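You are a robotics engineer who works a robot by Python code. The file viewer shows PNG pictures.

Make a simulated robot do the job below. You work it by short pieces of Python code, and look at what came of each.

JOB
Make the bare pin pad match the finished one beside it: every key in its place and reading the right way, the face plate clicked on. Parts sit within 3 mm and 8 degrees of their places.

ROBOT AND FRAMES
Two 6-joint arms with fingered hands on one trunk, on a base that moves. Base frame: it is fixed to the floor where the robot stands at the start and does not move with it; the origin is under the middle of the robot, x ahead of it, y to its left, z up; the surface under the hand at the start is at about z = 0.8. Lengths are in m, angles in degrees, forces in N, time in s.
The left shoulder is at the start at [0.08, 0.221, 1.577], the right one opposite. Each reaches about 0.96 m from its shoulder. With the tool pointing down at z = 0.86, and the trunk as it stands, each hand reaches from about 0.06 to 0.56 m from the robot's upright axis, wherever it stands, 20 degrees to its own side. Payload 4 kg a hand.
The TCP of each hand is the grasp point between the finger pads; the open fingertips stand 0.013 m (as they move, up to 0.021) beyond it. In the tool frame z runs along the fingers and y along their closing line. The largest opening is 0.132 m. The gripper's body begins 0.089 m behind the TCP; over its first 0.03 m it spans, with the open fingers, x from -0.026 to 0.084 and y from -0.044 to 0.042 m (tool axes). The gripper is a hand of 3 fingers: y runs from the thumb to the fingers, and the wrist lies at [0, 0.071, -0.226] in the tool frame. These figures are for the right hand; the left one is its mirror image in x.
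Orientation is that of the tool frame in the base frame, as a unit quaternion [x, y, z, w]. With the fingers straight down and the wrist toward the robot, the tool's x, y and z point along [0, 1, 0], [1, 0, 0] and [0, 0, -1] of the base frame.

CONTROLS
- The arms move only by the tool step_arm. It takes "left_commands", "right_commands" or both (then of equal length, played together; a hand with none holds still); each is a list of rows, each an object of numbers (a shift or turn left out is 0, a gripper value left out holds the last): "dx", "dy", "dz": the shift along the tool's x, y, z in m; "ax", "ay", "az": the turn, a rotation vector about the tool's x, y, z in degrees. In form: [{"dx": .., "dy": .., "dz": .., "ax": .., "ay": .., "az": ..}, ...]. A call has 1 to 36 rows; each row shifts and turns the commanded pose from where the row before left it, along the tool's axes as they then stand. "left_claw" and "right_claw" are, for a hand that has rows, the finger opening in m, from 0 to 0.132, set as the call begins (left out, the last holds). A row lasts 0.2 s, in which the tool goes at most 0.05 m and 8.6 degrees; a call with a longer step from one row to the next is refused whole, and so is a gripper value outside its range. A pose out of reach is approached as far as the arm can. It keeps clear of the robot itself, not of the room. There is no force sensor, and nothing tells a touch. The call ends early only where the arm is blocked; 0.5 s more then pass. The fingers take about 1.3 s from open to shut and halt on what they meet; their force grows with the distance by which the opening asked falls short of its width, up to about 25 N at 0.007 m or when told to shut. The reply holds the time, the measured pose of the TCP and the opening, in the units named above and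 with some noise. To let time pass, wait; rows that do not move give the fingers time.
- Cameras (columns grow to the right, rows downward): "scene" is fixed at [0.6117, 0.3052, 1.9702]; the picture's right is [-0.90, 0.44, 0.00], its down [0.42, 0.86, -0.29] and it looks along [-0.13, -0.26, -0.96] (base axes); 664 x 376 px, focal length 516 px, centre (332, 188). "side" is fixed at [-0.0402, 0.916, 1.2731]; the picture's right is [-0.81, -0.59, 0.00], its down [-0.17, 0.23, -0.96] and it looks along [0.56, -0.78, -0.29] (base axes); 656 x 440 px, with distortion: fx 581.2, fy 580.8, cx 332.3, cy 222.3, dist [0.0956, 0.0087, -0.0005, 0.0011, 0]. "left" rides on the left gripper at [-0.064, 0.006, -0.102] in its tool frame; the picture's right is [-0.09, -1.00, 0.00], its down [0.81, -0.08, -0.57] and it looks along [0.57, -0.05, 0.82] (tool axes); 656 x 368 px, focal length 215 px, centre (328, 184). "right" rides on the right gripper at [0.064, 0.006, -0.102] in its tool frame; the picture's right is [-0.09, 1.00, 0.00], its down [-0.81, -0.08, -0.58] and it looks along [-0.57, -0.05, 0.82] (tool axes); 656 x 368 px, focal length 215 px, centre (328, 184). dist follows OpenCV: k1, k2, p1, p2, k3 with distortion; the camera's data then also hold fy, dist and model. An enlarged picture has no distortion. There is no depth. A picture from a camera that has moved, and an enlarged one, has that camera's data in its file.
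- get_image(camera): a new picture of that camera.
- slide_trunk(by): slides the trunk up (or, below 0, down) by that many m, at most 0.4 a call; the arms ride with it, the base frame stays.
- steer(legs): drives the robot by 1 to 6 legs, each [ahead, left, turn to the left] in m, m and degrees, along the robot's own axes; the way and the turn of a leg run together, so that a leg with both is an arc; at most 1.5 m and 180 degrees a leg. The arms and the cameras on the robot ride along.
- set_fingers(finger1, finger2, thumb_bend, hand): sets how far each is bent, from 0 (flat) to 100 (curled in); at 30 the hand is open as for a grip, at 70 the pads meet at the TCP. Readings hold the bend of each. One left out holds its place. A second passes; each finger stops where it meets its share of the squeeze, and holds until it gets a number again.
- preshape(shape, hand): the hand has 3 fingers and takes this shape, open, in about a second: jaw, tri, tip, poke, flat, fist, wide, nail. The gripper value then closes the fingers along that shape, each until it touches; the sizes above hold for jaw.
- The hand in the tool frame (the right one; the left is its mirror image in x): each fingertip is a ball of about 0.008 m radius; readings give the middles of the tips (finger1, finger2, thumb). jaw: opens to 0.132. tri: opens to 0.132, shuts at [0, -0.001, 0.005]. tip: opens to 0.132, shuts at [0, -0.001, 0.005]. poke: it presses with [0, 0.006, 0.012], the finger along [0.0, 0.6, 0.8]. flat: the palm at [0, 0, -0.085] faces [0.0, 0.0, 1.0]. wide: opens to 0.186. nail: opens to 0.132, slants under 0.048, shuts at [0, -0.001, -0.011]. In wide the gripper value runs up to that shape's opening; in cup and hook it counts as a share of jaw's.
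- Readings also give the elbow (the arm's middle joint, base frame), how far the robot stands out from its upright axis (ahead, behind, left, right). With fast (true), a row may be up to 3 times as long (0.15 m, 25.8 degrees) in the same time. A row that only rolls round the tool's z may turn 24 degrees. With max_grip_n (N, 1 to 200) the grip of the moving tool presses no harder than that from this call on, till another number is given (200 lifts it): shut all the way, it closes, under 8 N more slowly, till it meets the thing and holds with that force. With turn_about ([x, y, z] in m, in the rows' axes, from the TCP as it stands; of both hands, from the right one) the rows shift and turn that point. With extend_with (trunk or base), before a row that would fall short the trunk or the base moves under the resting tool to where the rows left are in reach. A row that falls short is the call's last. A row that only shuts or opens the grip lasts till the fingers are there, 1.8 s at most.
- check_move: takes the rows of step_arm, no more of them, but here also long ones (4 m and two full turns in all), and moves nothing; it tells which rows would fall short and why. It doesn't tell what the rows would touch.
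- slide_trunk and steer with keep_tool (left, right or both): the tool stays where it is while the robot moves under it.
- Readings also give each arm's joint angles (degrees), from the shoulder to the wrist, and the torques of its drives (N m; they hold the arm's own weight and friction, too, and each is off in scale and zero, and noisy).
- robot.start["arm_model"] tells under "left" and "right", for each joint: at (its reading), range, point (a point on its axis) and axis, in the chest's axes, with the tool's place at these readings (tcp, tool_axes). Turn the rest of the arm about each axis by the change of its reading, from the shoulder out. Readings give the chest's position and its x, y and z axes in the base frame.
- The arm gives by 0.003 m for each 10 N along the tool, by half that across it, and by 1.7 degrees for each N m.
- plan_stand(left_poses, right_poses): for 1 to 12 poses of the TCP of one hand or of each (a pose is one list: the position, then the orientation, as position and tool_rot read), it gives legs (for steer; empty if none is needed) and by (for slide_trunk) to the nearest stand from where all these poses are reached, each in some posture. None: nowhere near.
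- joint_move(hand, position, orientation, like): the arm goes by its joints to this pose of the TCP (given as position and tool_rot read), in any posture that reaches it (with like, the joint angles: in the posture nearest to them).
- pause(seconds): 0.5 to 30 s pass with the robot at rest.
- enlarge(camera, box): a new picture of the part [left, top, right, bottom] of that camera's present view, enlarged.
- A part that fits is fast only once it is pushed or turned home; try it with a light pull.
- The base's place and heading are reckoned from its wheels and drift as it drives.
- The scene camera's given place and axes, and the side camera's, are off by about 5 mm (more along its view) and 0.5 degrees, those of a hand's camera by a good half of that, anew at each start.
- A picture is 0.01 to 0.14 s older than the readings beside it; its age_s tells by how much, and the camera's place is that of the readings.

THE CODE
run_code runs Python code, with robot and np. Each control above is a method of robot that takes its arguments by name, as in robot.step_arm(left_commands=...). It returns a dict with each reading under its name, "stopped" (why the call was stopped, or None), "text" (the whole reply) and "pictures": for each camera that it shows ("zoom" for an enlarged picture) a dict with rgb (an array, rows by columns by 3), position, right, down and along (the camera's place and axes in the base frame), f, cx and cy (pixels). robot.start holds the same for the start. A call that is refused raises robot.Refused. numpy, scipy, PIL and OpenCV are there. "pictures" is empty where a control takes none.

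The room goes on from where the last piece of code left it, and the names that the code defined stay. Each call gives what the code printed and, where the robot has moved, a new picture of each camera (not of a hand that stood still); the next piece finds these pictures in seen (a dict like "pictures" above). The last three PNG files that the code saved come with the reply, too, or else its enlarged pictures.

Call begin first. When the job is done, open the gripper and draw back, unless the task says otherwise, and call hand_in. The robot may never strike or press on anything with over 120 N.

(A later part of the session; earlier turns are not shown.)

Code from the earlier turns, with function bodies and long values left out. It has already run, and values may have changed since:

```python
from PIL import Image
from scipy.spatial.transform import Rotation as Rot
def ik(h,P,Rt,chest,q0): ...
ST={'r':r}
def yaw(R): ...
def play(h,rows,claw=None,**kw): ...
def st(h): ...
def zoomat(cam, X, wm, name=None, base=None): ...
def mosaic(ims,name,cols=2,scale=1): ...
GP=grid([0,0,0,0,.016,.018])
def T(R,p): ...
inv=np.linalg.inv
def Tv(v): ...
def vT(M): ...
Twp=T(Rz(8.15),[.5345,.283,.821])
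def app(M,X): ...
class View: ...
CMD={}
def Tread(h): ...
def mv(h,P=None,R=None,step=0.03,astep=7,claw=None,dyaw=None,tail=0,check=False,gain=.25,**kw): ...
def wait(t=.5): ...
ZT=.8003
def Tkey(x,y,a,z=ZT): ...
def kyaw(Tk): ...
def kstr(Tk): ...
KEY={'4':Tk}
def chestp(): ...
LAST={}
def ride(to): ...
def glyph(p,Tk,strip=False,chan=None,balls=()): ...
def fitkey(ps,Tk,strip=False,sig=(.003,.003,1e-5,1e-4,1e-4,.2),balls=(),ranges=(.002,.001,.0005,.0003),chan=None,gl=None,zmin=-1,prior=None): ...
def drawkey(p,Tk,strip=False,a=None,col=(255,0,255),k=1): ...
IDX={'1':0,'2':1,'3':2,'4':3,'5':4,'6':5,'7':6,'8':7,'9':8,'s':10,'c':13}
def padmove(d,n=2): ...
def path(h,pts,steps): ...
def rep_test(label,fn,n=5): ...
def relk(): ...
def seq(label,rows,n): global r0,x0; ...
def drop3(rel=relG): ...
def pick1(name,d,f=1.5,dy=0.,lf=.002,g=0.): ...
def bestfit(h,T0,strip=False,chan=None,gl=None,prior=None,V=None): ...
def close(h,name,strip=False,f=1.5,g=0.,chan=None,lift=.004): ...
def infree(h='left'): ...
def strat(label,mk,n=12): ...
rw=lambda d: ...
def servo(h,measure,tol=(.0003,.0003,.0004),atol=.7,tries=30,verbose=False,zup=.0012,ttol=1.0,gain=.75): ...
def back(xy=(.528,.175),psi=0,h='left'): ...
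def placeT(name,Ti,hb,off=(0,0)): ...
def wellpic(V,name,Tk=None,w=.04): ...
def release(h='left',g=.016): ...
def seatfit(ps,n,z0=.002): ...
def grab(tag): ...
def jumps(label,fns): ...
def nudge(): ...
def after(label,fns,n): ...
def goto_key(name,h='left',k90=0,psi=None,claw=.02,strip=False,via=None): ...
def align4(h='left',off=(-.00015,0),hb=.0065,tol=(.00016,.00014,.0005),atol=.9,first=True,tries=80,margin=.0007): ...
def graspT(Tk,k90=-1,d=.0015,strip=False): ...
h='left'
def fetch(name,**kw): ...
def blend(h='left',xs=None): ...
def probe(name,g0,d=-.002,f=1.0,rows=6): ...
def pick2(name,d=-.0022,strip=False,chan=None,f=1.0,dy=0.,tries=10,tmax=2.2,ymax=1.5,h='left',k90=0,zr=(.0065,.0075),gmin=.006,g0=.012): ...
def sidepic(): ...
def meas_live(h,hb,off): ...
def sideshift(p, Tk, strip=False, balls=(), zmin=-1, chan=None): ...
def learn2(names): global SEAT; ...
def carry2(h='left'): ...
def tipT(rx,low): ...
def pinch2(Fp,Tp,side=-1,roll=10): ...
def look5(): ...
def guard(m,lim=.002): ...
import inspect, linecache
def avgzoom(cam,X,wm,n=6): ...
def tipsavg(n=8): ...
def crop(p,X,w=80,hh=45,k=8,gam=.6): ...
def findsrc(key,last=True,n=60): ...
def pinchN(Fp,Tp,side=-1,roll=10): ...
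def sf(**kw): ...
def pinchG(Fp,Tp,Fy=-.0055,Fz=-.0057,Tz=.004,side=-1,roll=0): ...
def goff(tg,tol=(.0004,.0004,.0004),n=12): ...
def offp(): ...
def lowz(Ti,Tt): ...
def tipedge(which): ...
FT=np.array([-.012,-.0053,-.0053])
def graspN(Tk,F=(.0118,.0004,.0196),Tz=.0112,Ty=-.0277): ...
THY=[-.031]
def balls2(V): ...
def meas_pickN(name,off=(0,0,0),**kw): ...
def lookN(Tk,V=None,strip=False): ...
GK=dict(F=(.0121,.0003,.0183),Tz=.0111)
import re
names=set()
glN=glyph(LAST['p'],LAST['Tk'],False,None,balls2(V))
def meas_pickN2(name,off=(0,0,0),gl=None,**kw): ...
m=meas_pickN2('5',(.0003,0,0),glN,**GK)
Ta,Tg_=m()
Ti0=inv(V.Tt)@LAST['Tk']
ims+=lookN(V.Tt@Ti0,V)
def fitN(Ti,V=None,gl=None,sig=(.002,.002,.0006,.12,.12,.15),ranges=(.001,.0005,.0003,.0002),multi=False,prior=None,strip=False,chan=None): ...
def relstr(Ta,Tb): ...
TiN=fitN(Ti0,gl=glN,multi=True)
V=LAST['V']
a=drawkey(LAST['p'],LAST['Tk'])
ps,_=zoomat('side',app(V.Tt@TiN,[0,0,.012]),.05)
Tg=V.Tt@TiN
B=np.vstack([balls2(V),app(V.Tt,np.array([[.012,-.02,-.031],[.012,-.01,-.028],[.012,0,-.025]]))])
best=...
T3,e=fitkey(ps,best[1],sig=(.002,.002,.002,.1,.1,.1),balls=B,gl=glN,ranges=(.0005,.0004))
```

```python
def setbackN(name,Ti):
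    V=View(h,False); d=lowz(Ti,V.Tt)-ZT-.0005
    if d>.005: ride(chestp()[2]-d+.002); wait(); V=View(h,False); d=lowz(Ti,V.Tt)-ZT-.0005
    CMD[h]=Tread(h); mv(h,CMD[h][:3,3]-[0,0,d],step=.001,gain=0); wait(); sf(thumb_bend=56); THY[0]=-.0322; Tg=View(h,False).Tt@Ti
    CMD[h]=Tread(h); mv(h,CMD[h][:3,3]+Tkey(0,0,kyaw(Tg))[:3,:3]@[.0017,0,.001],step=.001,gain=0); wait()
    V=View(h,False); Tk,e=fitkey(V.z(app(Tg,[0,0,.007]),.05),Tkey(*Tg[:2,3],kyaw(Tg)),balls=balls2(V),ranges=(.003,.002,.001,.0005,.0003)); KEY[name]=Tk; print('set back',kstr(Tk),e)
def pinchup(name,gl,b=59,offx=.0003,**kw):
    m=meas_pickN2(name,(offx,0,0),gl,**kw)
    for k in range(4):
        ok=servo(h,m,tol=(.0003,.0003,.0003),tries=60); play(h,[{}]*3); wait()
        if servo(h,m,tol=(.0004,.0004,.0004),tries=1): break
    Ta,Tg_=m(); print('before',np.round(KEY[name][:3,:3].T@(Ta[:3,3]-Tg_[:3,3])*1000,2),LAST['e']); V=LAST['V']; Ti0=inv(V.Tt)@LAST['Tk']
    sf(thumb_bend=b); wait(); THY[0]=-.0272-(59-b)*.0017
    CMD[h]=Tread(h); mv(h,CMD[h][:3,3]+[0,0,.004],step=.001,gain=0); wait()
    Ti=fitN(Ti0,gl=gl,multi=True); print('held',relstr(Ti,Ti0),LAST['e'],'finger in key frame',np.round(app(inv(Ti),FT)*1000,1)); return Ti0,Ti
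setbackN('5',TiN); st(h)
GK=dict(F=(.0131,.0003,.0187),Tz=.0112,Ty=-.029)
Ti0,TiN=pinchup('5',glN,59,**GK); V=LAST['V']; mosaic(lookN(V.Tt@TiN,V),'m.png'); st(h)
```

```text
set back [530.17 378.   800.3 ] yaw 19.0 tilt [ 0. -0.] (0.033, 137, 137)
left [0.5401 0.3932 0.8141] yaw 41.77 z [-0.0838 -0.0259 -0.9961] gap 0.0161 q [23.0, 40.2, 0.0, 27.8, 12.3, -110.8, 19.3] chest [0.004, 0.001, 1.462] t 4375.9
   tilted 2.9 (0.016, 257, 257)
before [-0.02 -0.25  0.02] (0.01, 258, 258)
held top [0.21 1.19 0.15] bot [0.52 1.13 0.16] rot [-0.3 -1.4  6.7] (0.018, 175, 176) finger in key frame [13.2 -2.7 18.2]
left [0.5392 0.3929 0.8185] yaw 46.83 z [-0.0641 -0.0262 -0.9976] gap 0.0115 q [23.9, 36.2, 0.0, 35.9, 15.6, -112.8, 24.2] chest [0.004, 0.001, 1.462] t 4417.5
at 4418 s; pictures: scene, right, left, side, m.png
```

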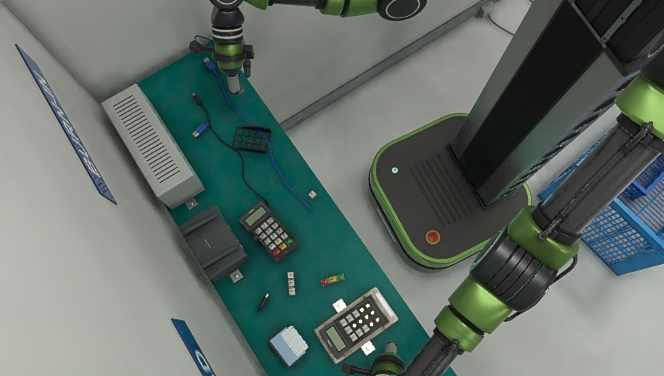

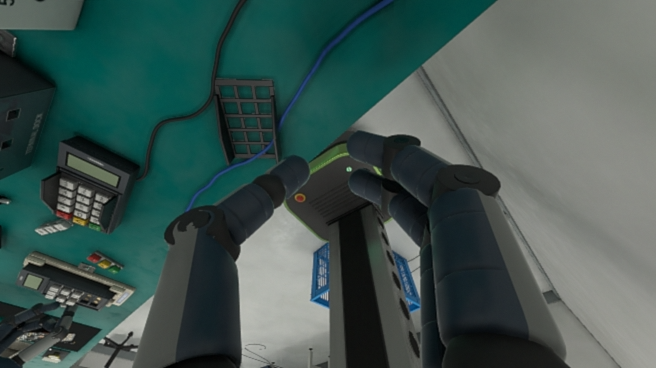

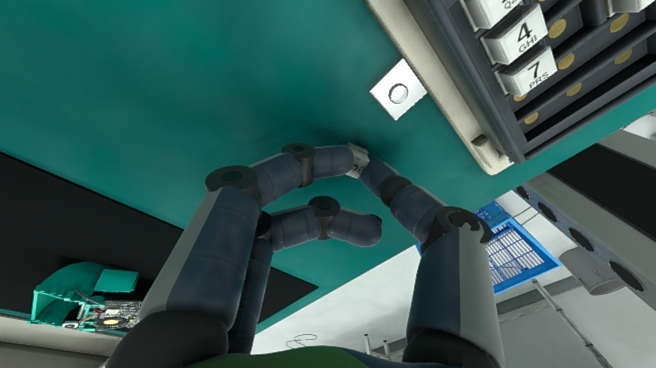

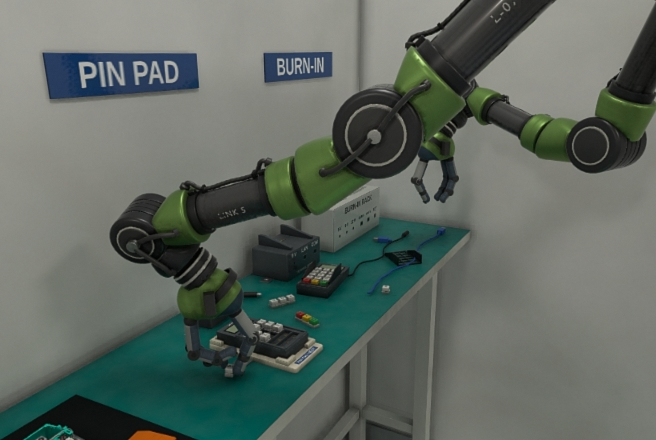

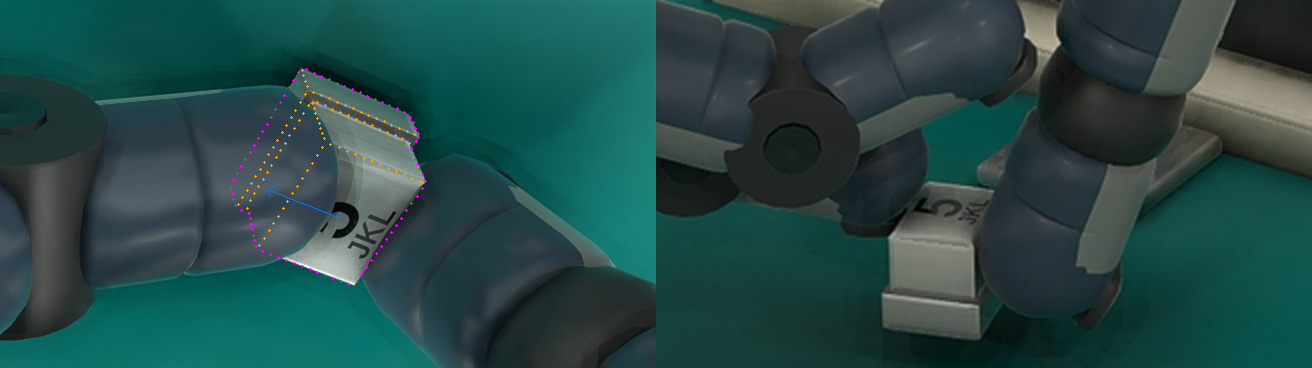

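```python
wait(10); T2=fitN(TiN,gl=glN); print(relstr(T2,TiN),LAST['e']); TiN=T2
def placeN(name,Ti,hb,off=(0,0),pitch=0,roll=0): return Twp@T(Rot.from_rotvec(np.radians([roll,pitch,0])).as_matrix(),GP[IDX[name]]+[off[0],off[1],hb])@inv(Ti)
G=placeN('5',TiN,.005); print(G[:3,3],yaw(G[:3,:3]),G[:3,2])
def dzwin(G):
    ok=[]
    for dz in np.arange(.6,.72,.005):
        q,e=ik(h,G[:3,3],G[:3,:3],np.r_[chestp()[:2],G[2,3]+dz],ST['r']['left_joint angles'])
        if e<.001 and q[3]>20 and abs(q[5])<114: ok.append(round(dz,3))
    return (ok[0],ok[-1]) if ok else None
print(dzwin(G),chestp()[2]-Tread(h)[2,3])
```

```text
top [ 0.03 -0.02  0.05] bot [ 0.02 -0.02  0.05] rot [0. 0. 0.] (0.02, 177, 178)
[0.562  0.2975 0.839 ] 29.232138201070743 [-0.0939 -0.0002 -0.9956]
(np.float64(0.635), np.float64(0.645)) 0.6435
at 4428 s; pictures: scene, side, 13686_zoom.png
```

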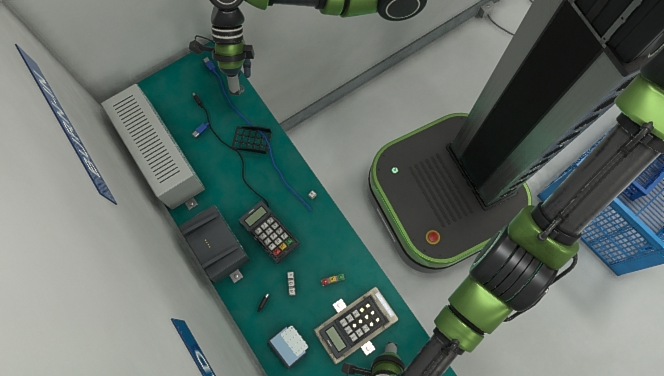

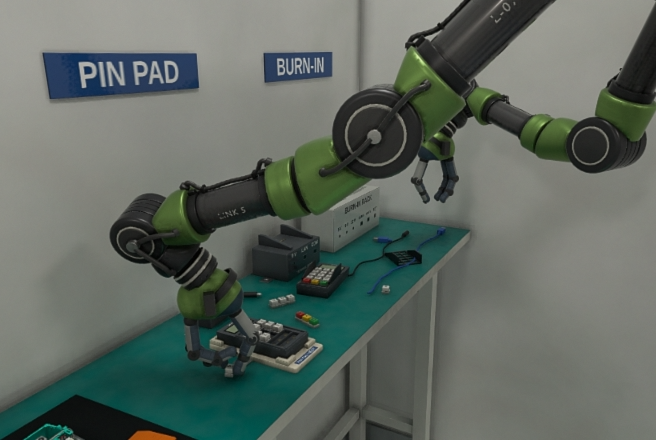

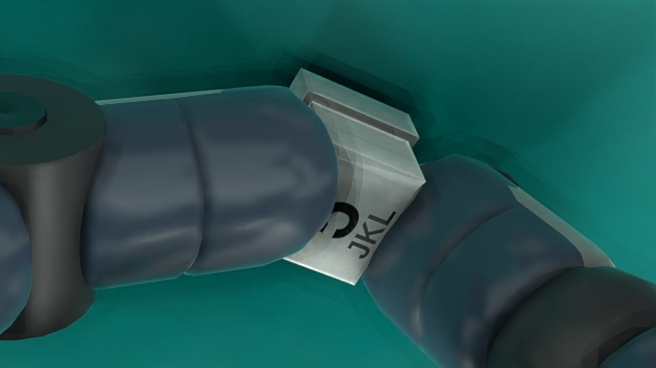

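```python
G=placeN('5',TiN,.005,pitch=-1.5); print(dzwin(G))
ride(chestp()[2]+.045); wait(); CMD[h]=Tread(h)
mv(h,np.r_[G[:2,3],chestp()[2]-.643],G[:3,:3],step=.008,astep=2,gain=0,check=True); wait(); st(h)
def keyoffN(name,Ti,V=None,gl=None,q=False,**kw):
    V=V or View(h); T2=fitN(Ti,V,gl,**kw); Tk=inv(Twp)@V.Tt@T2; Tk[:3,3]-=GP[IDX[name]]; LAST['Ti']=T2
    if not q: print('off well',kstr(Tk),'| in hand',relstr(T2,Ti),LAST['e'],V.n,round(V.err,2))
    return Tk
Tk=keyoffN('5',TiN,gl=glN); ride(chestp()[2]-Tk[2,3]+.0165); wait(); Tk=keyoffN('5',TiN,gl=glN); V=LAST['V']; mosaic(lookN(V.Tt@LAST['Ti'],V),'m.png'); st(h)
```

```text
(np.float64(0.64), np.float64(0.655))
left [0.5623 0.2975 0.8613] yaw 29.08 z [-0.0689  0.0011 -0.9976] gap 0.0115 q [11.1, 36.8, 0.0, 34.8, 11.7, -113.4, 19.1] chest [0.0039, -0.0006, 1.506] t 4433.0
off well [ 0.89  0.27 26.9 ] yaw -0.4 tilt [-1.4  0.1] | in hand top [ 0.16 -0.14  0.29] bot [ 0.13 -0.1   0.29] rot [ 0.2  0.1 -0.2] (0.018, 168, 182) (4, 9) 0.12
off well [ 0.47  1.08 16.15] yaw -0.2 tilt [-2.   0.4] | in hand top [-0.14  0.12 -0.24] bot [-0.05  0.08 -0.24] rot [-0.2 -0.4 -0. ] (0.025, 170, 173) (2, 8) 0.14
left [0.5624 0.298  0.851 ] yaw 29.08 z [-0.0689  0.0011 -0.9976] gap 0.0115 q [11.2, 36.6, 0.0, 35.4, 11.6, -113.7, 19.1] chest [0.0057, -0.0008, 1.4936] t 4434.6
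at 4435 s; pictures: scene, right, left, side, m.png
```

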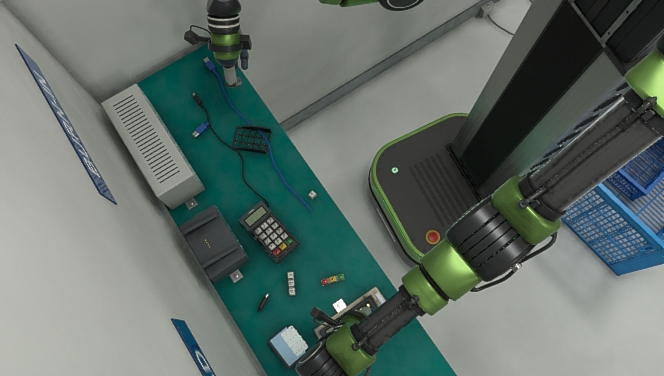

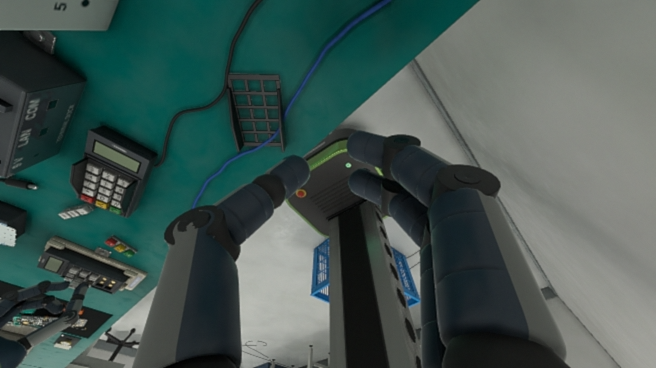

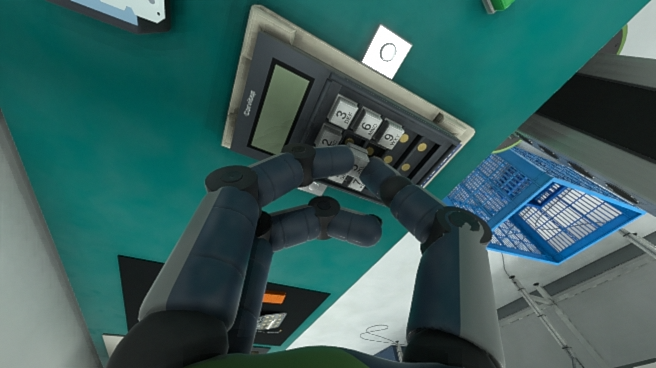

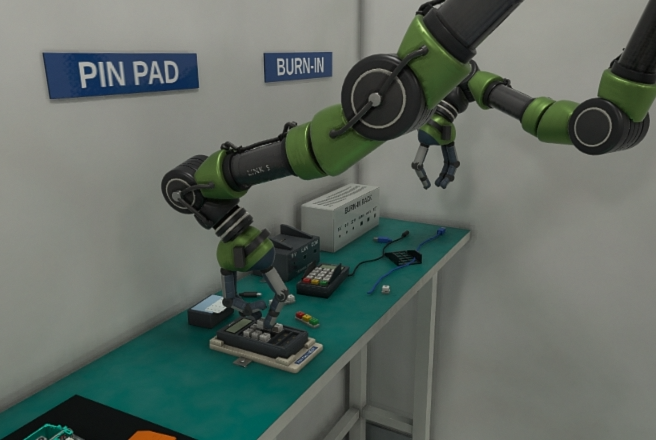

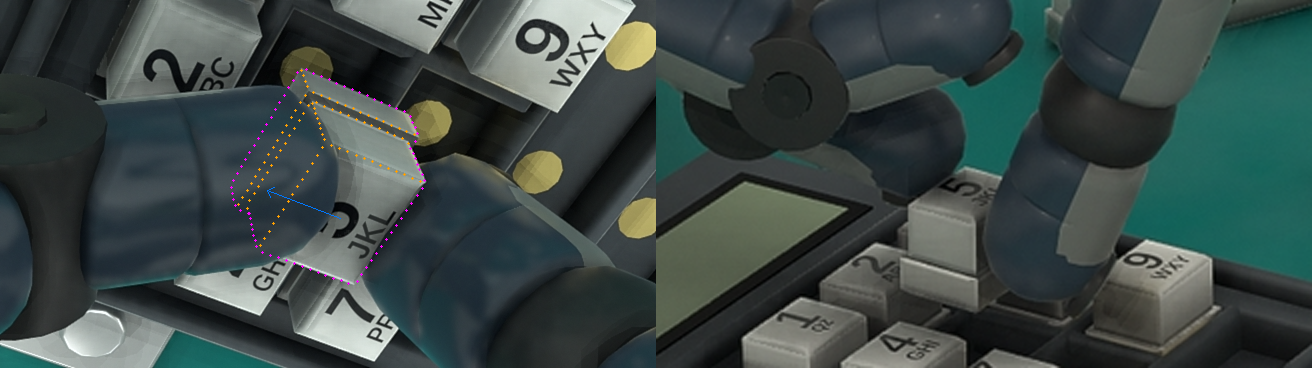

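```python
ride(chestp()[2]-.006); wait(); CMD[h]=Tread(h)
def kpos(name,Ti,V): return (inv(Twp)@V.Tt@Ti)[:3,3]-GP[IDX[name]]
LOG=[]
for k in range(30):
    V=View(h); x=kpos('5',TiN,V); Rd=Tread(h); rp=(inv(Twp)@Rd@TiN)[:3,3]-GP[4]
    d=(np.array([0,0,.0098])-x)*.7
    if np.abs(d).max()>.003: print('far',x); break
    LOG.append(np.r_[x,rp,d,(inv(Twp)@Rd)[:3,3]]); CMD[h]=Rd; padmove(d,1)
L=np.array(LOG)*1000; jump=L[1:,:3]-L[:-1,:3]-L[:-1,6:9]; re_=(L[:,3:6]-L[:,:3]); re_-=re_.mean(0)
print('jump sd',jump.std(0),'mean',jump.mean(0),'reading err sd',re_.std(0))
for i in range(3): print(i,'corr with reading err before',np.corrcoef(jump[:,i],re_[:-1,i])[0,1].round(2),'after',np.corrcoef(jump[:,i],re_[1:,i])[0,1].round(2),'with d',np.corrcoef(jump[:,i],L[:-1,6+i])[0,1].round(2))
print(np.round(np.c_[L[:-1,:3],L[:-1,6:9],jump],2)[:30]); Tk=keyoffN('5',TiN,gl=glN)
```

```text
jump sd [0.3886 0.4568 0.2999] mean [ 0.0056  0.0291 -0.0391] reading err sd [0.4933 0.512  0.7896]
0 corr with reading err before 0.08 after -0.13 with d -0.01
1 corr with reading err before 0.23 after -0.45 with d 0.2
2 corr with reading err before -0.08 after -0.14 with d 0.09
[[ 0.59  0.38 10.58 -0.41 -0.27 -0.54  0.64 -0.12  0.33]
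 [ 0.82 -0.01 10.36 -0.57  0.01 -0.39 -0.13  0.26 -0.85]
 [ 0.12  0.26  9.12 -0.08 -0.18  0.48  0.18 -0.2   0.28]
 [ 0.21 -0.13  9.88 -0.15  0.09 -0.06 -0.92  0.21 -0.16]
 [-0.85  0.18  9.66  0.6  -0.12  0.1   0.23 -0.85 -0.45]
 [-0.03 -0.8   9.31  0.02  0.56  0.34  0.04 -0.53 -0.31]
 [ 0.03 -0.77  9.35 -0.02  0.54  0.32  0.39  1.35  0.49]
 [ 0.4   1.12 10.15 -0.28 -0.79 -0.25  0.3   0.78  0.19]
 [ 0.42  1.11 10.09 -0.29 -0.78 -0.2  -0.12 -0.46  0.04]
 [ 0.   -0.13  9.93 -0.    0.09 -0.09 -0.   -0.05  0.08]
 [-0.   -0.09  9.92  0.    0.06 -0.08 -0.   -0.06  0.09]
 [-0.   -0.09  9.93  0.    0.06 -0.09 -0.01 -0.07  0.08]
 [-0.01 -0.09  9.92  0.01  0.06 -0.08 -0.01 -0.06  0.08]
 [-0.01 -0.09  9.92  0.01  0.06 -0.08 -0.68  0.16 -0.09]
 [-0.68  0.13  9.75  0.48 -0.09  0.03 -0.42 -0.3  -0.29]
 [-0.63 -0.26  9.49  0.44  0.18  0.22  0.3  -0.15 -0.77]
 [ 0.11 -0.23  8.94 -0.08  0.16  0.6   0.79  0.36  0.23]
 [ 0.82  0.29  9.77 -0.57 -0.2   0.02 -0.1   0.43 -0.27]
 [ 0.15  0.52  9.52 -0.1  -0.36  0.19  0.1   0.34 -0.17]
 [ 0.15  0.5   9.54 -0.1  -0.35  0.18 -0.76 -0.17  0.3 ]
 [-0.72 -0.02 10.02  0.5   0.02 -0.15 -0.45 -0.43 -0.08]
 [-0.67 -0.44  9.78  0.47  0.3   0.01  0.68  0.45  0.3 ]
 [ 0.48  0.32 10.1  -0.33 -0.22 -0.21  0.38  0.2   0.22]
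 [ 0.52  0.29 10.11 -0.37 -0.21 -0.22 -0.03 -1.    0.03]
 [ 0.13 -0.91  9.92 -0.09  0.64 -0.08 -0.11  0.43 -0.15]
 [-0.07  0.15  9.68  0.05 -0.11  0.08 -0.02  0.07 -0.07]
 [-0.04  0.12  9.69  0.03 -0.08  0.07 -0.04  0.09 -0.07]
 [-0.05  0.13  9.7   0.03 -0.09  0.07 -0.03  0.09 -0.07]
 [-0.05  0.12  9.7   0.03 -0.09  0.07 -0.04  0.08 -0.07]]
off well [-0.71  0.38 10.43] yaw -0.4 tilt [-1.8  0.2] | in hand top [-0.06  0.04 -0.1 ] bot [-0.    0.03 -0.1 ] rot [-0.1 -0.3 -0.2] (0.023, 171, 175) (2, 7) 0.11
at 4467 s; pictures: scene, right, left, side, 13860_zoom.png, 13861_zoom.png, 13862_zoom.png
```

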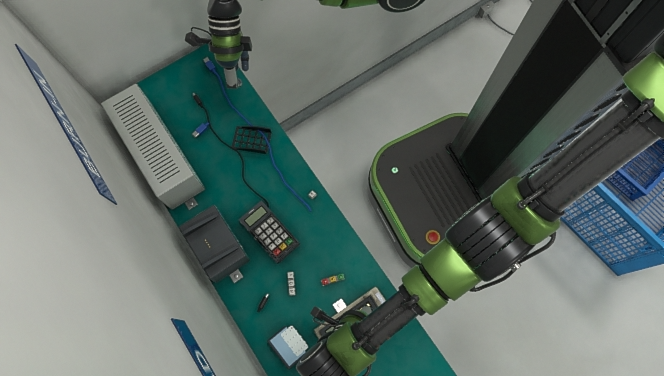

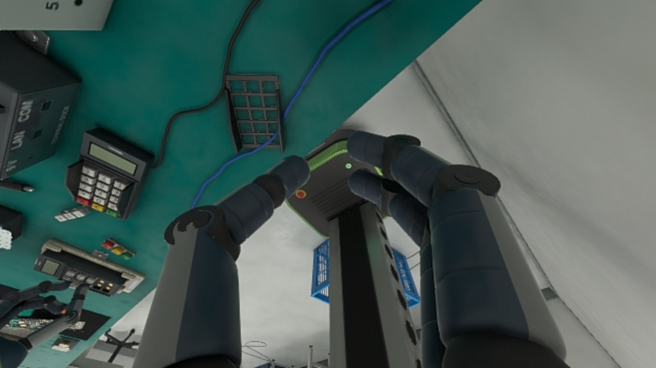

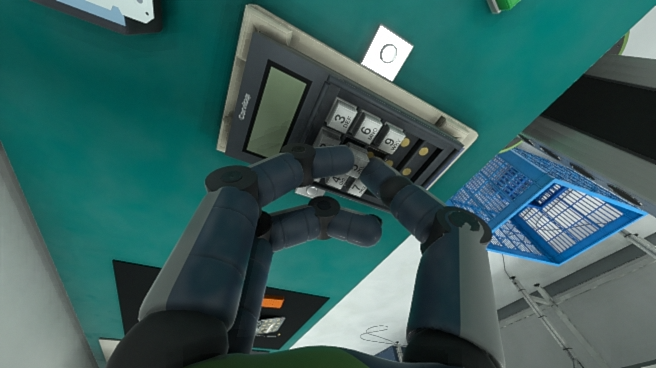

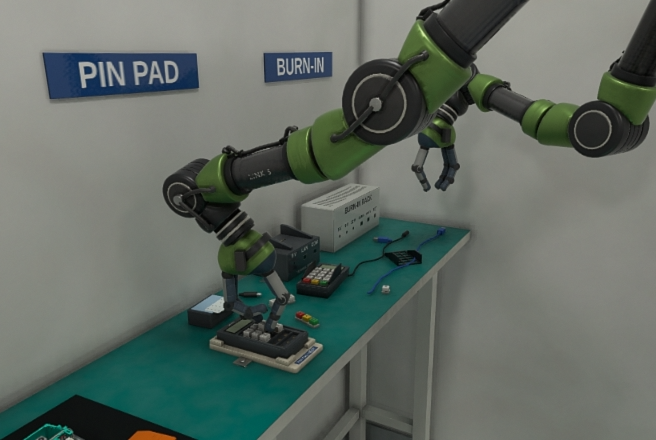

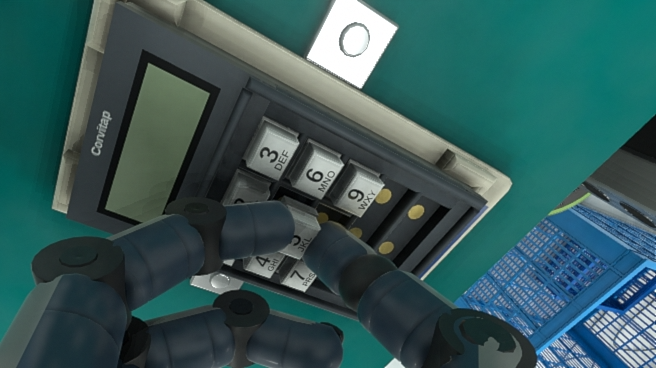

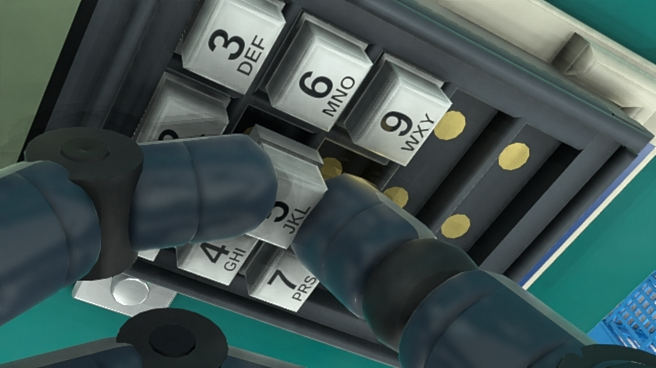

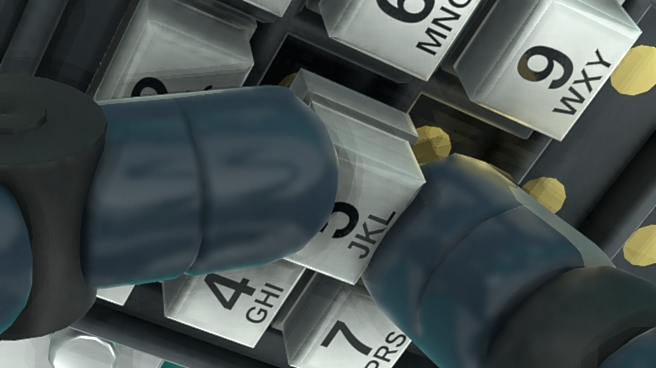

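```python
out=[]
for rep_ in range(4):
    V=View(h); x=kpos('5',TiN,V); CMD[h]=Tread(h); padmove(np.array([0,0,.0145])-x,2); V=View(h); x=kpos('5',TiN,V); row=[]
    for k in range(4):
        CMD[h]=Tread(h); padmove([0,0,-.0016],2 if rep_%2 else 6); V=View(h); x2=kpos('5',TiN,V); row.append(x2-x); x=x2
    print(np.round(np.array(row)*1000,2).tolist(),np.round(x*1000,2))
Tk=keyoffN('5',TiN,gl=glN); st(h); V=LAST['V']; mosaic(lookN(V.Tt@LAST['Ti'],V),'m.png')
```

```text
[[-0.54, -0.78, -1.3], [0.55, 0.3, -2.46], [-0.48, -0.34, -0.63], [-0.56, 0.02, -1.08]] [-0.09 -0.64  8.44]
[[-0.18, 0.36, -2.01], [-0.59, 0.4, -1.25], [0.5, 0.07, -2.72], [0.79, 0.51, -1.31]] [0.67 0.4  6.64]
[[0.98, -0.22, -1.43], [-0.44, -0.32, -1.46], [0.03, 0.39, -2.46], [-0.63, -0.01, -1.53]] [-1.43 -0.12  7.96]
[[0.64, 0.5, -1.14], [-0.06, -0.55, -2.22], [-0.53, -0.3, -0.59], [0.21, 0.72, -1.45]] [0.38 0.01 8.39]
off well [0.38 0.04 8.33] yaw -0.3 tilt [-1.7  0. ] | in hand top [-0.03  0.02 -0.06] bot [ 0.    0.03 -0.06] rot [ 0.  -0.1 -0.1] (0.026, 175, 176) (2, 7) 0.12
left [0.5616 0.2958 0.843 ] yaw 28.92 z [-0.069   0.0012 -0.9976] gap 0.0115 q [11.1, 37.1, 0.0, 33.8, 11.6, -112.6, 19.0] chest [0.0048, -0.0011, 1.4893] t 4499.4
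at 4499 s; pictures: scene, side, m.png
```

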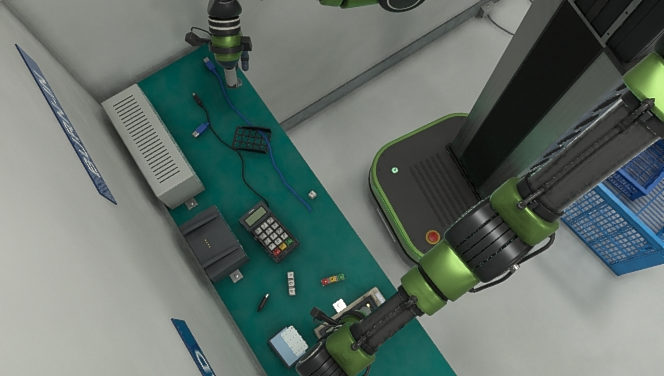

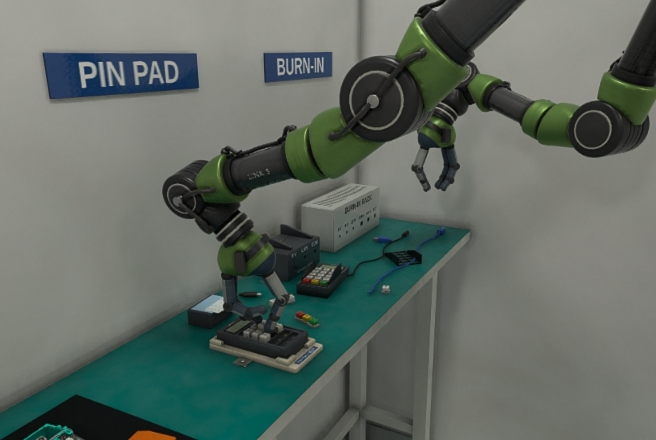

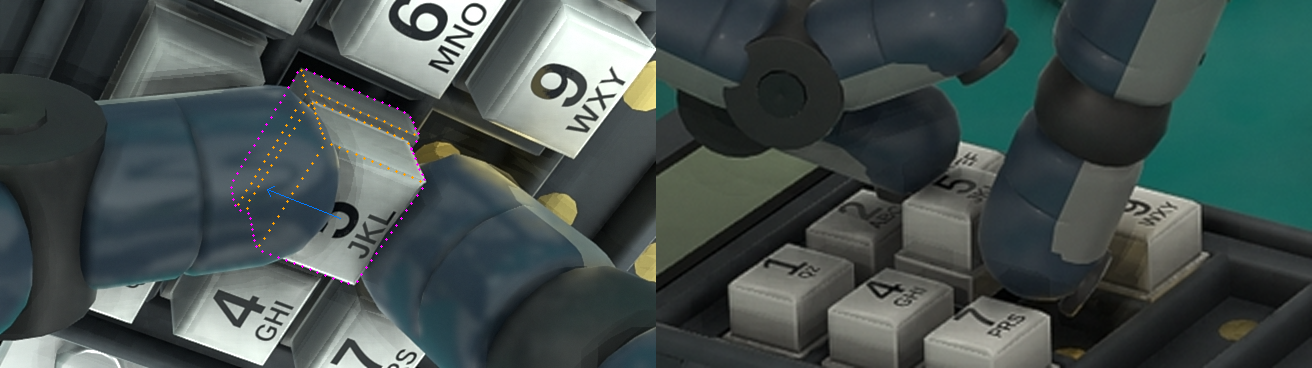

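```python
def corners(Tk,strip=False):
    hy=.00735+(.018 if strip else 0); return app(Tk,np.array([[a*.00635,b*hy,0] for a in(-1,1) for b in(-1,1)]))
def feel(name,Ti,gl,z0=.0064,zend=.0046,n=25,off=(0,0),strip=False,chan=None):
    zt=z0; T2=Ti
    for k in range(n):
        V=View(h)
        if sum(V.n)<5 or V.err>.3: raise Exception('pad fit %s %s'%(V.n,V.err))
        x=kpos(name,Ti,V); T2=fitN(T2,V,gl,sig=(.002,.002,.0004,.1,.1,.1),prior=Ti,strip=strip,chan=chan); LAST['Ti']=T2; e=LAST['e']; D=inv(Ti)@T2
        cam=app(inv(V.Tt@Ti),V.Tc[:3,3]); u=np.array([0,0,.006])-cam; u/=np.linalg.norm(u); dc=corners(D,strip)-corners(np.eye(4),strip); dc-=np.outer(np.full(4,dc.mean(0)@u),u); ch=np.linalg.norm(dc,axis=1).max()
        print(k,'zt %.2f'%(zt*1000),'hand says',np.round(x*1000,2),'change %.2f'%(ch*1000),relstr(T2,Ti),e[1:],V.n)
        if ch>.0013 or e[1]<.6*e[2]: return 'moved'
        if ch<.0003 and x[2]<zend+.0003: return 'in'
        if ch<.0003 and x[2]<zt+.0004: zt=max(zt-.0003,zend)
        if ch>.0006: zt=max(zt,x[2]+.0003)
        d=(np.array([off[0],off[1],zt])-x)*.75; CMD[h]=Tread(h); padmove(d,2)
    return 'not yet'
print(feel('5',TiN,glN,n=14)); V=LAST['V']; mosaic(lookN(V.Tt@LAST['Ti'],V),'m.png')
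```

```text
0 zt 6.40 hand says [0.38 0.01 8.4 ] change 0.05 top [-0.02  0.01 -0.03] bot [ 0.01  0.02 -0.03] rot [ 0.1 -0.1 -0.1] (175, 176) (2, 7)
1 zt 6.40 hand says [-1.17 -0.55  6.85] change 0.03 top [-0.01  0.   -0.02] bot [ 0.01  0.02 -0.02] rot [ 0.1 -0.  -0. ] (176, 177) (1, 8)
2 zt 6.40 hand says [-0.1   0.2   6.23] change 0.06 top [-0.03  0.02 -0.05] bot [ 0.01  0.01 -0.05] rot [-0.  -0.2 -0.1] (175, 176) (1, 8)
3 zt 6.10 hand says [ 0.4  -0.26  5.49] change 0.63 top [ 0.07 -0.06  0.2 ] bot [ 0.3  -0.47  0.21] rot [-1.9 -1.1 -0.8] (172, 180) (1, 9)
4 zt 6.10 hand says [ 0.33 -0.26  5.45] change 0.63 top [ 0.07 -0.07  0.21] bot [ 0.32 -0.46  0.22] rot [-1.8 -1.2 -0.8] (174, 180) (1, 9)
5 zt 6.10 hand says [-0.41 -0.19  6.46] change 0.03 top [-0.02  0.02 -0.05] bot [ 0.    0.02 -0.05] rot [ 0.  -0.1 -0. ] (175, 176) (1, 8)
6 zt 5.80 hand says [0.38 0.33 6.27] change 0.03 top [-0.02  0.02 -0.05] bot [ 0.    0.02 -0.05] rot [ 0.  -0.1 -0. ] (176, 176) (2, 7)
7 zt 5.80 hand says [0.33 0.32 6.22] change 0.05 top [-0.03  0.03 -0.06] bot [ 0.01  0.02 -0.06] rot [-0.  -0.2  0. ] (176, 176) (2, 7)
8 zt 5.80 hand says [ 0.57 -0.1   6.08] change 0.03 top [-0.04  0.04 -0.09] bot [-0.06  0.04 -0.09] rot [ 0.   0.1 -0. ] (170, 176) (1, 7)
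9 zt 5.50 hand says [ 0.73 -0.31  4.78] change 0.35 top [-0.28  0.01  0.21] bot [ 0.02 -0.13  0.22] rot [-0.6 -1.4 -0.9] (171, 172) (1, 8)
10 zt 5.50 hand says [-0.73  0.46  5.6 ] change 1.65 top [-0.6  -0.56 -0.05] bot [ 1.01 -0.53  0.06] rot [ 0.1 -7.5  0.9] (153, 162) (1, 8)
moved
at 4512 s; pictures: scene, side, m.png
```

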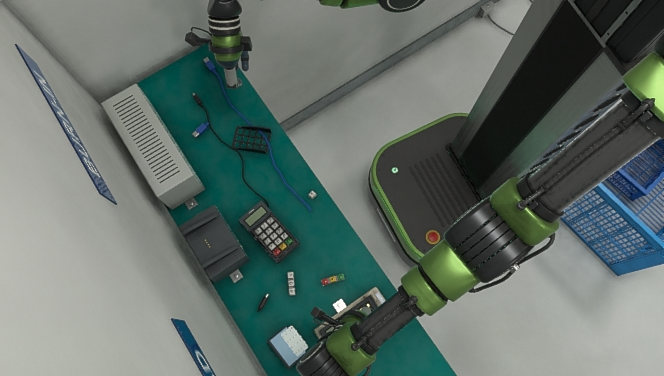

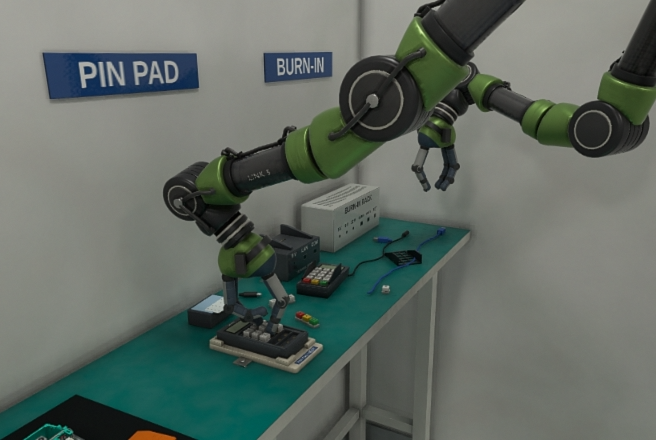

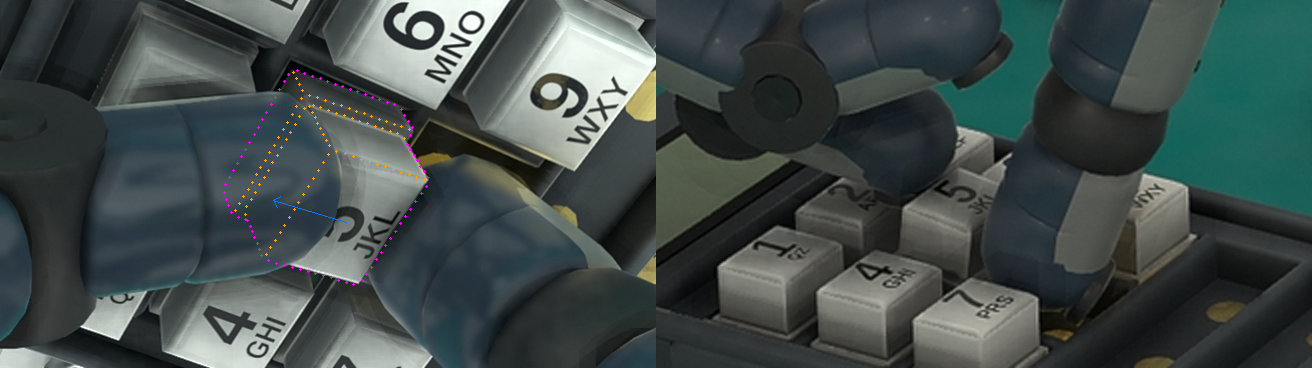

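```python
def stat(name,Ti,gl,strip=False,chan=None,multi=True):
    V=View(h); x=kpos(name,Ti,V); T2=fitN(LAST['Ti'],V,gl,sig=(.002,.002,.0004,.15,.15,.1),prior=Ti,multi=multi,strip=strip,chan=chan); LAST['Ti']=T2; Tk=inv(Twp)@V.Tt@T2; Tk[:3,3]-=GP[IDX[name]]
    print('hand says',np.round(x*1000,2),relstr(T2,Ti),LAST['e'],V.n,'\n  key',kstr(Tk),'corners',np.round(corners(Tk,strip)*1000,1).tolist()); return lookN(V.Tt@T2,V,strip)
ims=stat('5',TiN,glN); CMD[h]=Tread(h); padmove([.0006,-.0002,-.001],3); ims+=stat('5',TiN,glN); mosaic(ims,'m.png')
```

```text
hand says [-0.73  0.46  5.61] top [-0.62 -0.55 -0.07] bot [ 1.02 -0.53  0.04] rot [ 0.  -7.7  0.9] (0.027, 152, 161) (1, 8) 
  key [ 0.28 -0.08  5.68] yaw 0.7 tilt [-9.2  0.1] corners [[-5.9, -7.5, 4.7], [-6.1, 7.2, 4.6], [6.6, -7.4, 6.7], [6.5, 7.3, 6.7]]
hand says [-0.06  1.86  5.2 ] top [0.16 0.05 0.31] bot [ 0.26 -0.32  0.31] rot [-1.7 -0.5 -1.9] (0.014, 175, 181) (2, 7) 
  key [0.19 1.54 5.53] yaw -2.1 tilt [-2.   1.8] corners [[-6.4, -5.6, 5.5], [-5.9, 9.1, 5.1], [6.3, -6.0, 6.0], [6.8, 8.7, 5.5]]
at 4514 s; pictures: scene, side, m.png
```

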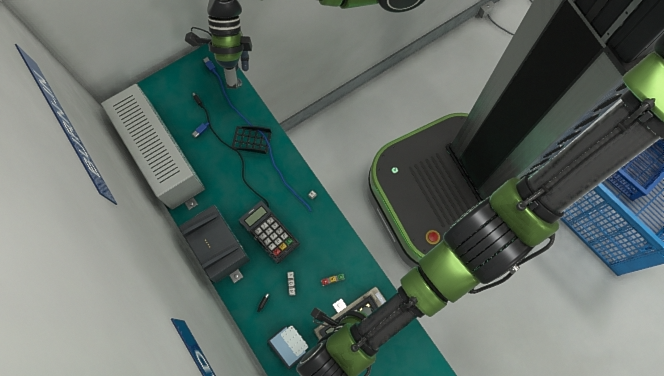

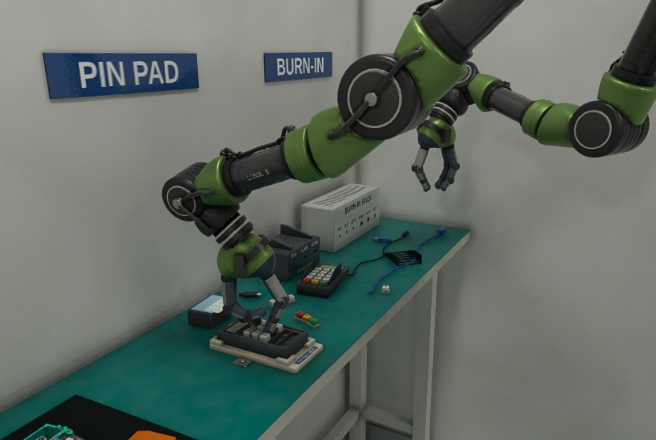

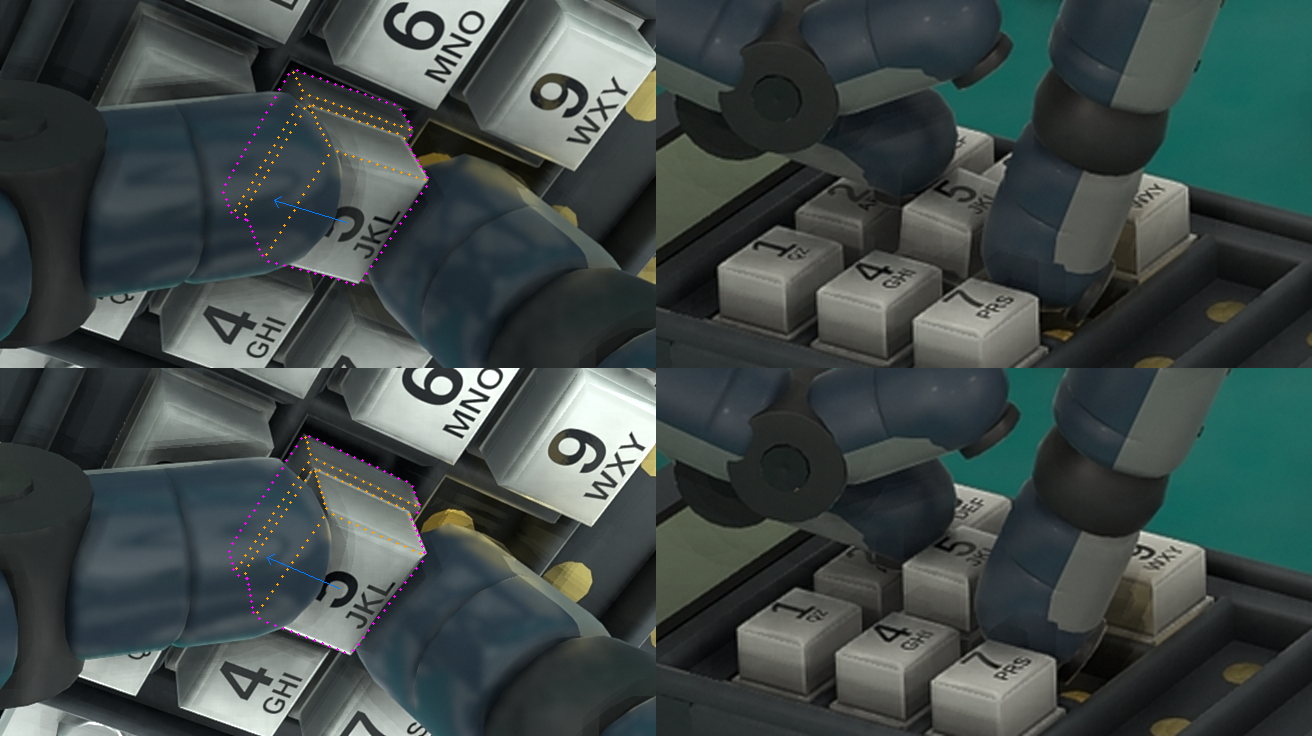

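```python
def feel(name,Ti,gl,z0=.0058,zend=.0043,n=25,off=(0,0),strip=False,chan=None,lim=.002,gain=.6):
    zt=z0; T2=LAST['Ti']
    for k in range(n):
        V=View(h)
        if sum(V.n)<5 or V.err>.3: raise Exception('pad fit %s %s'%(V.n,V.err))
        x=kpos(name,Ti,V); T2=fitN(T2,V,gl,sig=(.002,.002,.0004,.15,.15,.1),prior=Ti,strip=strip,chan=chan); e=LAST['e']
        if e[1]<.85*e[2]: T2=fitN(Ti,V,gl,sig=(.002,.002,.0004,.15,.15,.1),prior=Ti,strip=strip,chan=chan,multi=True); e=LAST['e']
        LAST['Ti']=T2; D=inv(Ti)@T2; Tk=inv(Twp)@V.Tt@T2; Tk[:3,3]-=GP[IDX[name]]; cz=corners(Tk,strip)[:,2]
        cam=app(inv(V.Tt@Ti),V.Tc[:3,3]); u=np.array([0,0,.006])-cam; u/=np.linalg.norm(u); dc=corners(D,strip)-corners(np.eye(4),strip); dc-=np.outer(np.full(4,dc.mean(0)@u),u); ch=np.linalg.norm(dc,axis=1).max()
        print(k,'zt %.2f'%(zt*1000),'hand',np.round(x*1000,2),'ch %.2f'%(ch*1000),'key',np.round(Tk[:3,3]*1000,2),'rot',np.round(np.degrees(vT(Tk)[3:]),1),'cz',np.round(cz*1000,1),e[1:],V.n)
        if ch>lim or e[1]<.6*e[2]: return 'moved'
        if cz.max()<zend+.0004 and ch<.0007: return 'in'
        if ch<.0005 and x[2]<zt+.0004: zt=max(zt-.0003,zend)
        if ch>.0009 and x[2]<zt+.0002: zt=min(zt+.0002,z0)
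        d=(np.array([off[0],off[1],zt])-x)*gain; CMD[h]=Tread(h); padmove(d,2)
    return 'not yet'
print(feel('5',TiN,glN,z0=.0055,n=14,off=(.0002,0))); V=LAST['V']; mosaic(lookN(V.Tt@LAST['Ti'],V),'m.png')
```

```text
0 zt 5.50 hand [-0.06  1.86  5.2 ] ch 0.53 key [0.19 1.53 5.54] rot [-1.8 -2.1 -2.2] cz [5.5 5.1 6.  5.6] (177, 181) (2, 7)
1 zt 5.50 hand [-0.59 -0.43  4.43] ch 0.66 key [-0.44 -0.63  4.71] rot [-1.4 -3.5 -3.2] cz [4.5 4.2 5.3 4.9] (165, 172) (1, 8)
2 zt 5.50 hand [ 0.44 -0.52  5.1 ] ch 0.72 key [ 0.71 -0.82  5.36] rot [-1.4 -4.4 -2.4] cz [5.  4.7 6.  5.7] (165, 171) (1, 8)
3 zt 5.50 hand [ 0.43 -0.47  5.11] ch 0.72 key [ 0.71 -0.78  5.38] rot [-1.3 -4.4 -2.4] cz [5.1 4.7 6.  5.7] (165, 170) (1, 8)
4 zt 5.50 hand [-0.32 -0.3   5.94] ch 1.04 key [ 0.03 -0.68  6.18] rot [-1.4 -5.1 -4.1] cz [5.8 5.5 6.9 6.6] (159, 174) (1, 7)
5 zt 5.50 hand [0.55 0.92 5.5 ] ch 0.79 key [0.85 0.58 5.76] rot [-1.5 -4.6 -2.7] cz [5.4 5.1 6.4 6.1] (166, 173) (2, 7)
6 zt 5.50 hand [0.44 0.84 5.44] ch 0.81 key [0.8  0.49 5.77] rot [-1.4 -4.7 -2.6] cz [5.4 5.1 6.5 6.1] (173, 173) (2, 7)
7 zt 5.50 hand [ 0.17 -0.16  4.72] ch 0.74 key [ 0.49 -0.5   5.04] rot [-1.4 -4.3 -2.3] cz [4.7 4.4 5.7 5.4] (173, 173) (1, 9)
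8 zt 5.50 hand [-0.26 -1.34  5.35] ch 0.52 key [-0.11 -1.3   5.55] rot [ 0.3 -3.6 -2.4] cz [5.1 5.2 5.9 6. ] (159, 170) (1, 9)
9 zt 5.50 hand [0.28 0.49 5.61] ch 0.83 key [0.66 0.12 5.95] rot [-1.4 -4.8 -2.6] cz [5.6 5.2 6.6 6.3] (172, 172) (2, 7)
10 zt 5.50 hand [0.54 0.2  6.07] ch 0.87 key [ 0.96 -0.17  6.42] rot [-1.4 -4.7 -2.5] cz [6.1 5.7 7.1 6.8] (172, 172) (2, 8)
11 zt 5.50 hand [ 0.07 -0.1   5.74] ch 0.70 key [ 0.37 -0.37  6.02] rot [-1.  -4.5 -2.2] cz [5.6 5.4 6.6 6.4] (169, 172) (1, 7)
12 zt 5.50 hand [ 0.03 -0.08  5.71] ch 0.70 key [ 0.34 -0.36  5.99] rot [-1.  -4.5 -2.2] cz [5.6 5.4 6.6 6.4] (168, 172) (1, 7)
13 zt 5.50 hand [ 0.04 -0.08  5.72] ch 0.71 key [ 0.35 -0.36  6.  ] rot [-1.1 -4.5 -2.2] cz [5.6 5.4 6.6 6.4] (169, 172) (1, 7)
not yet
at 4532 s; pictures: scene, side, m.png
```

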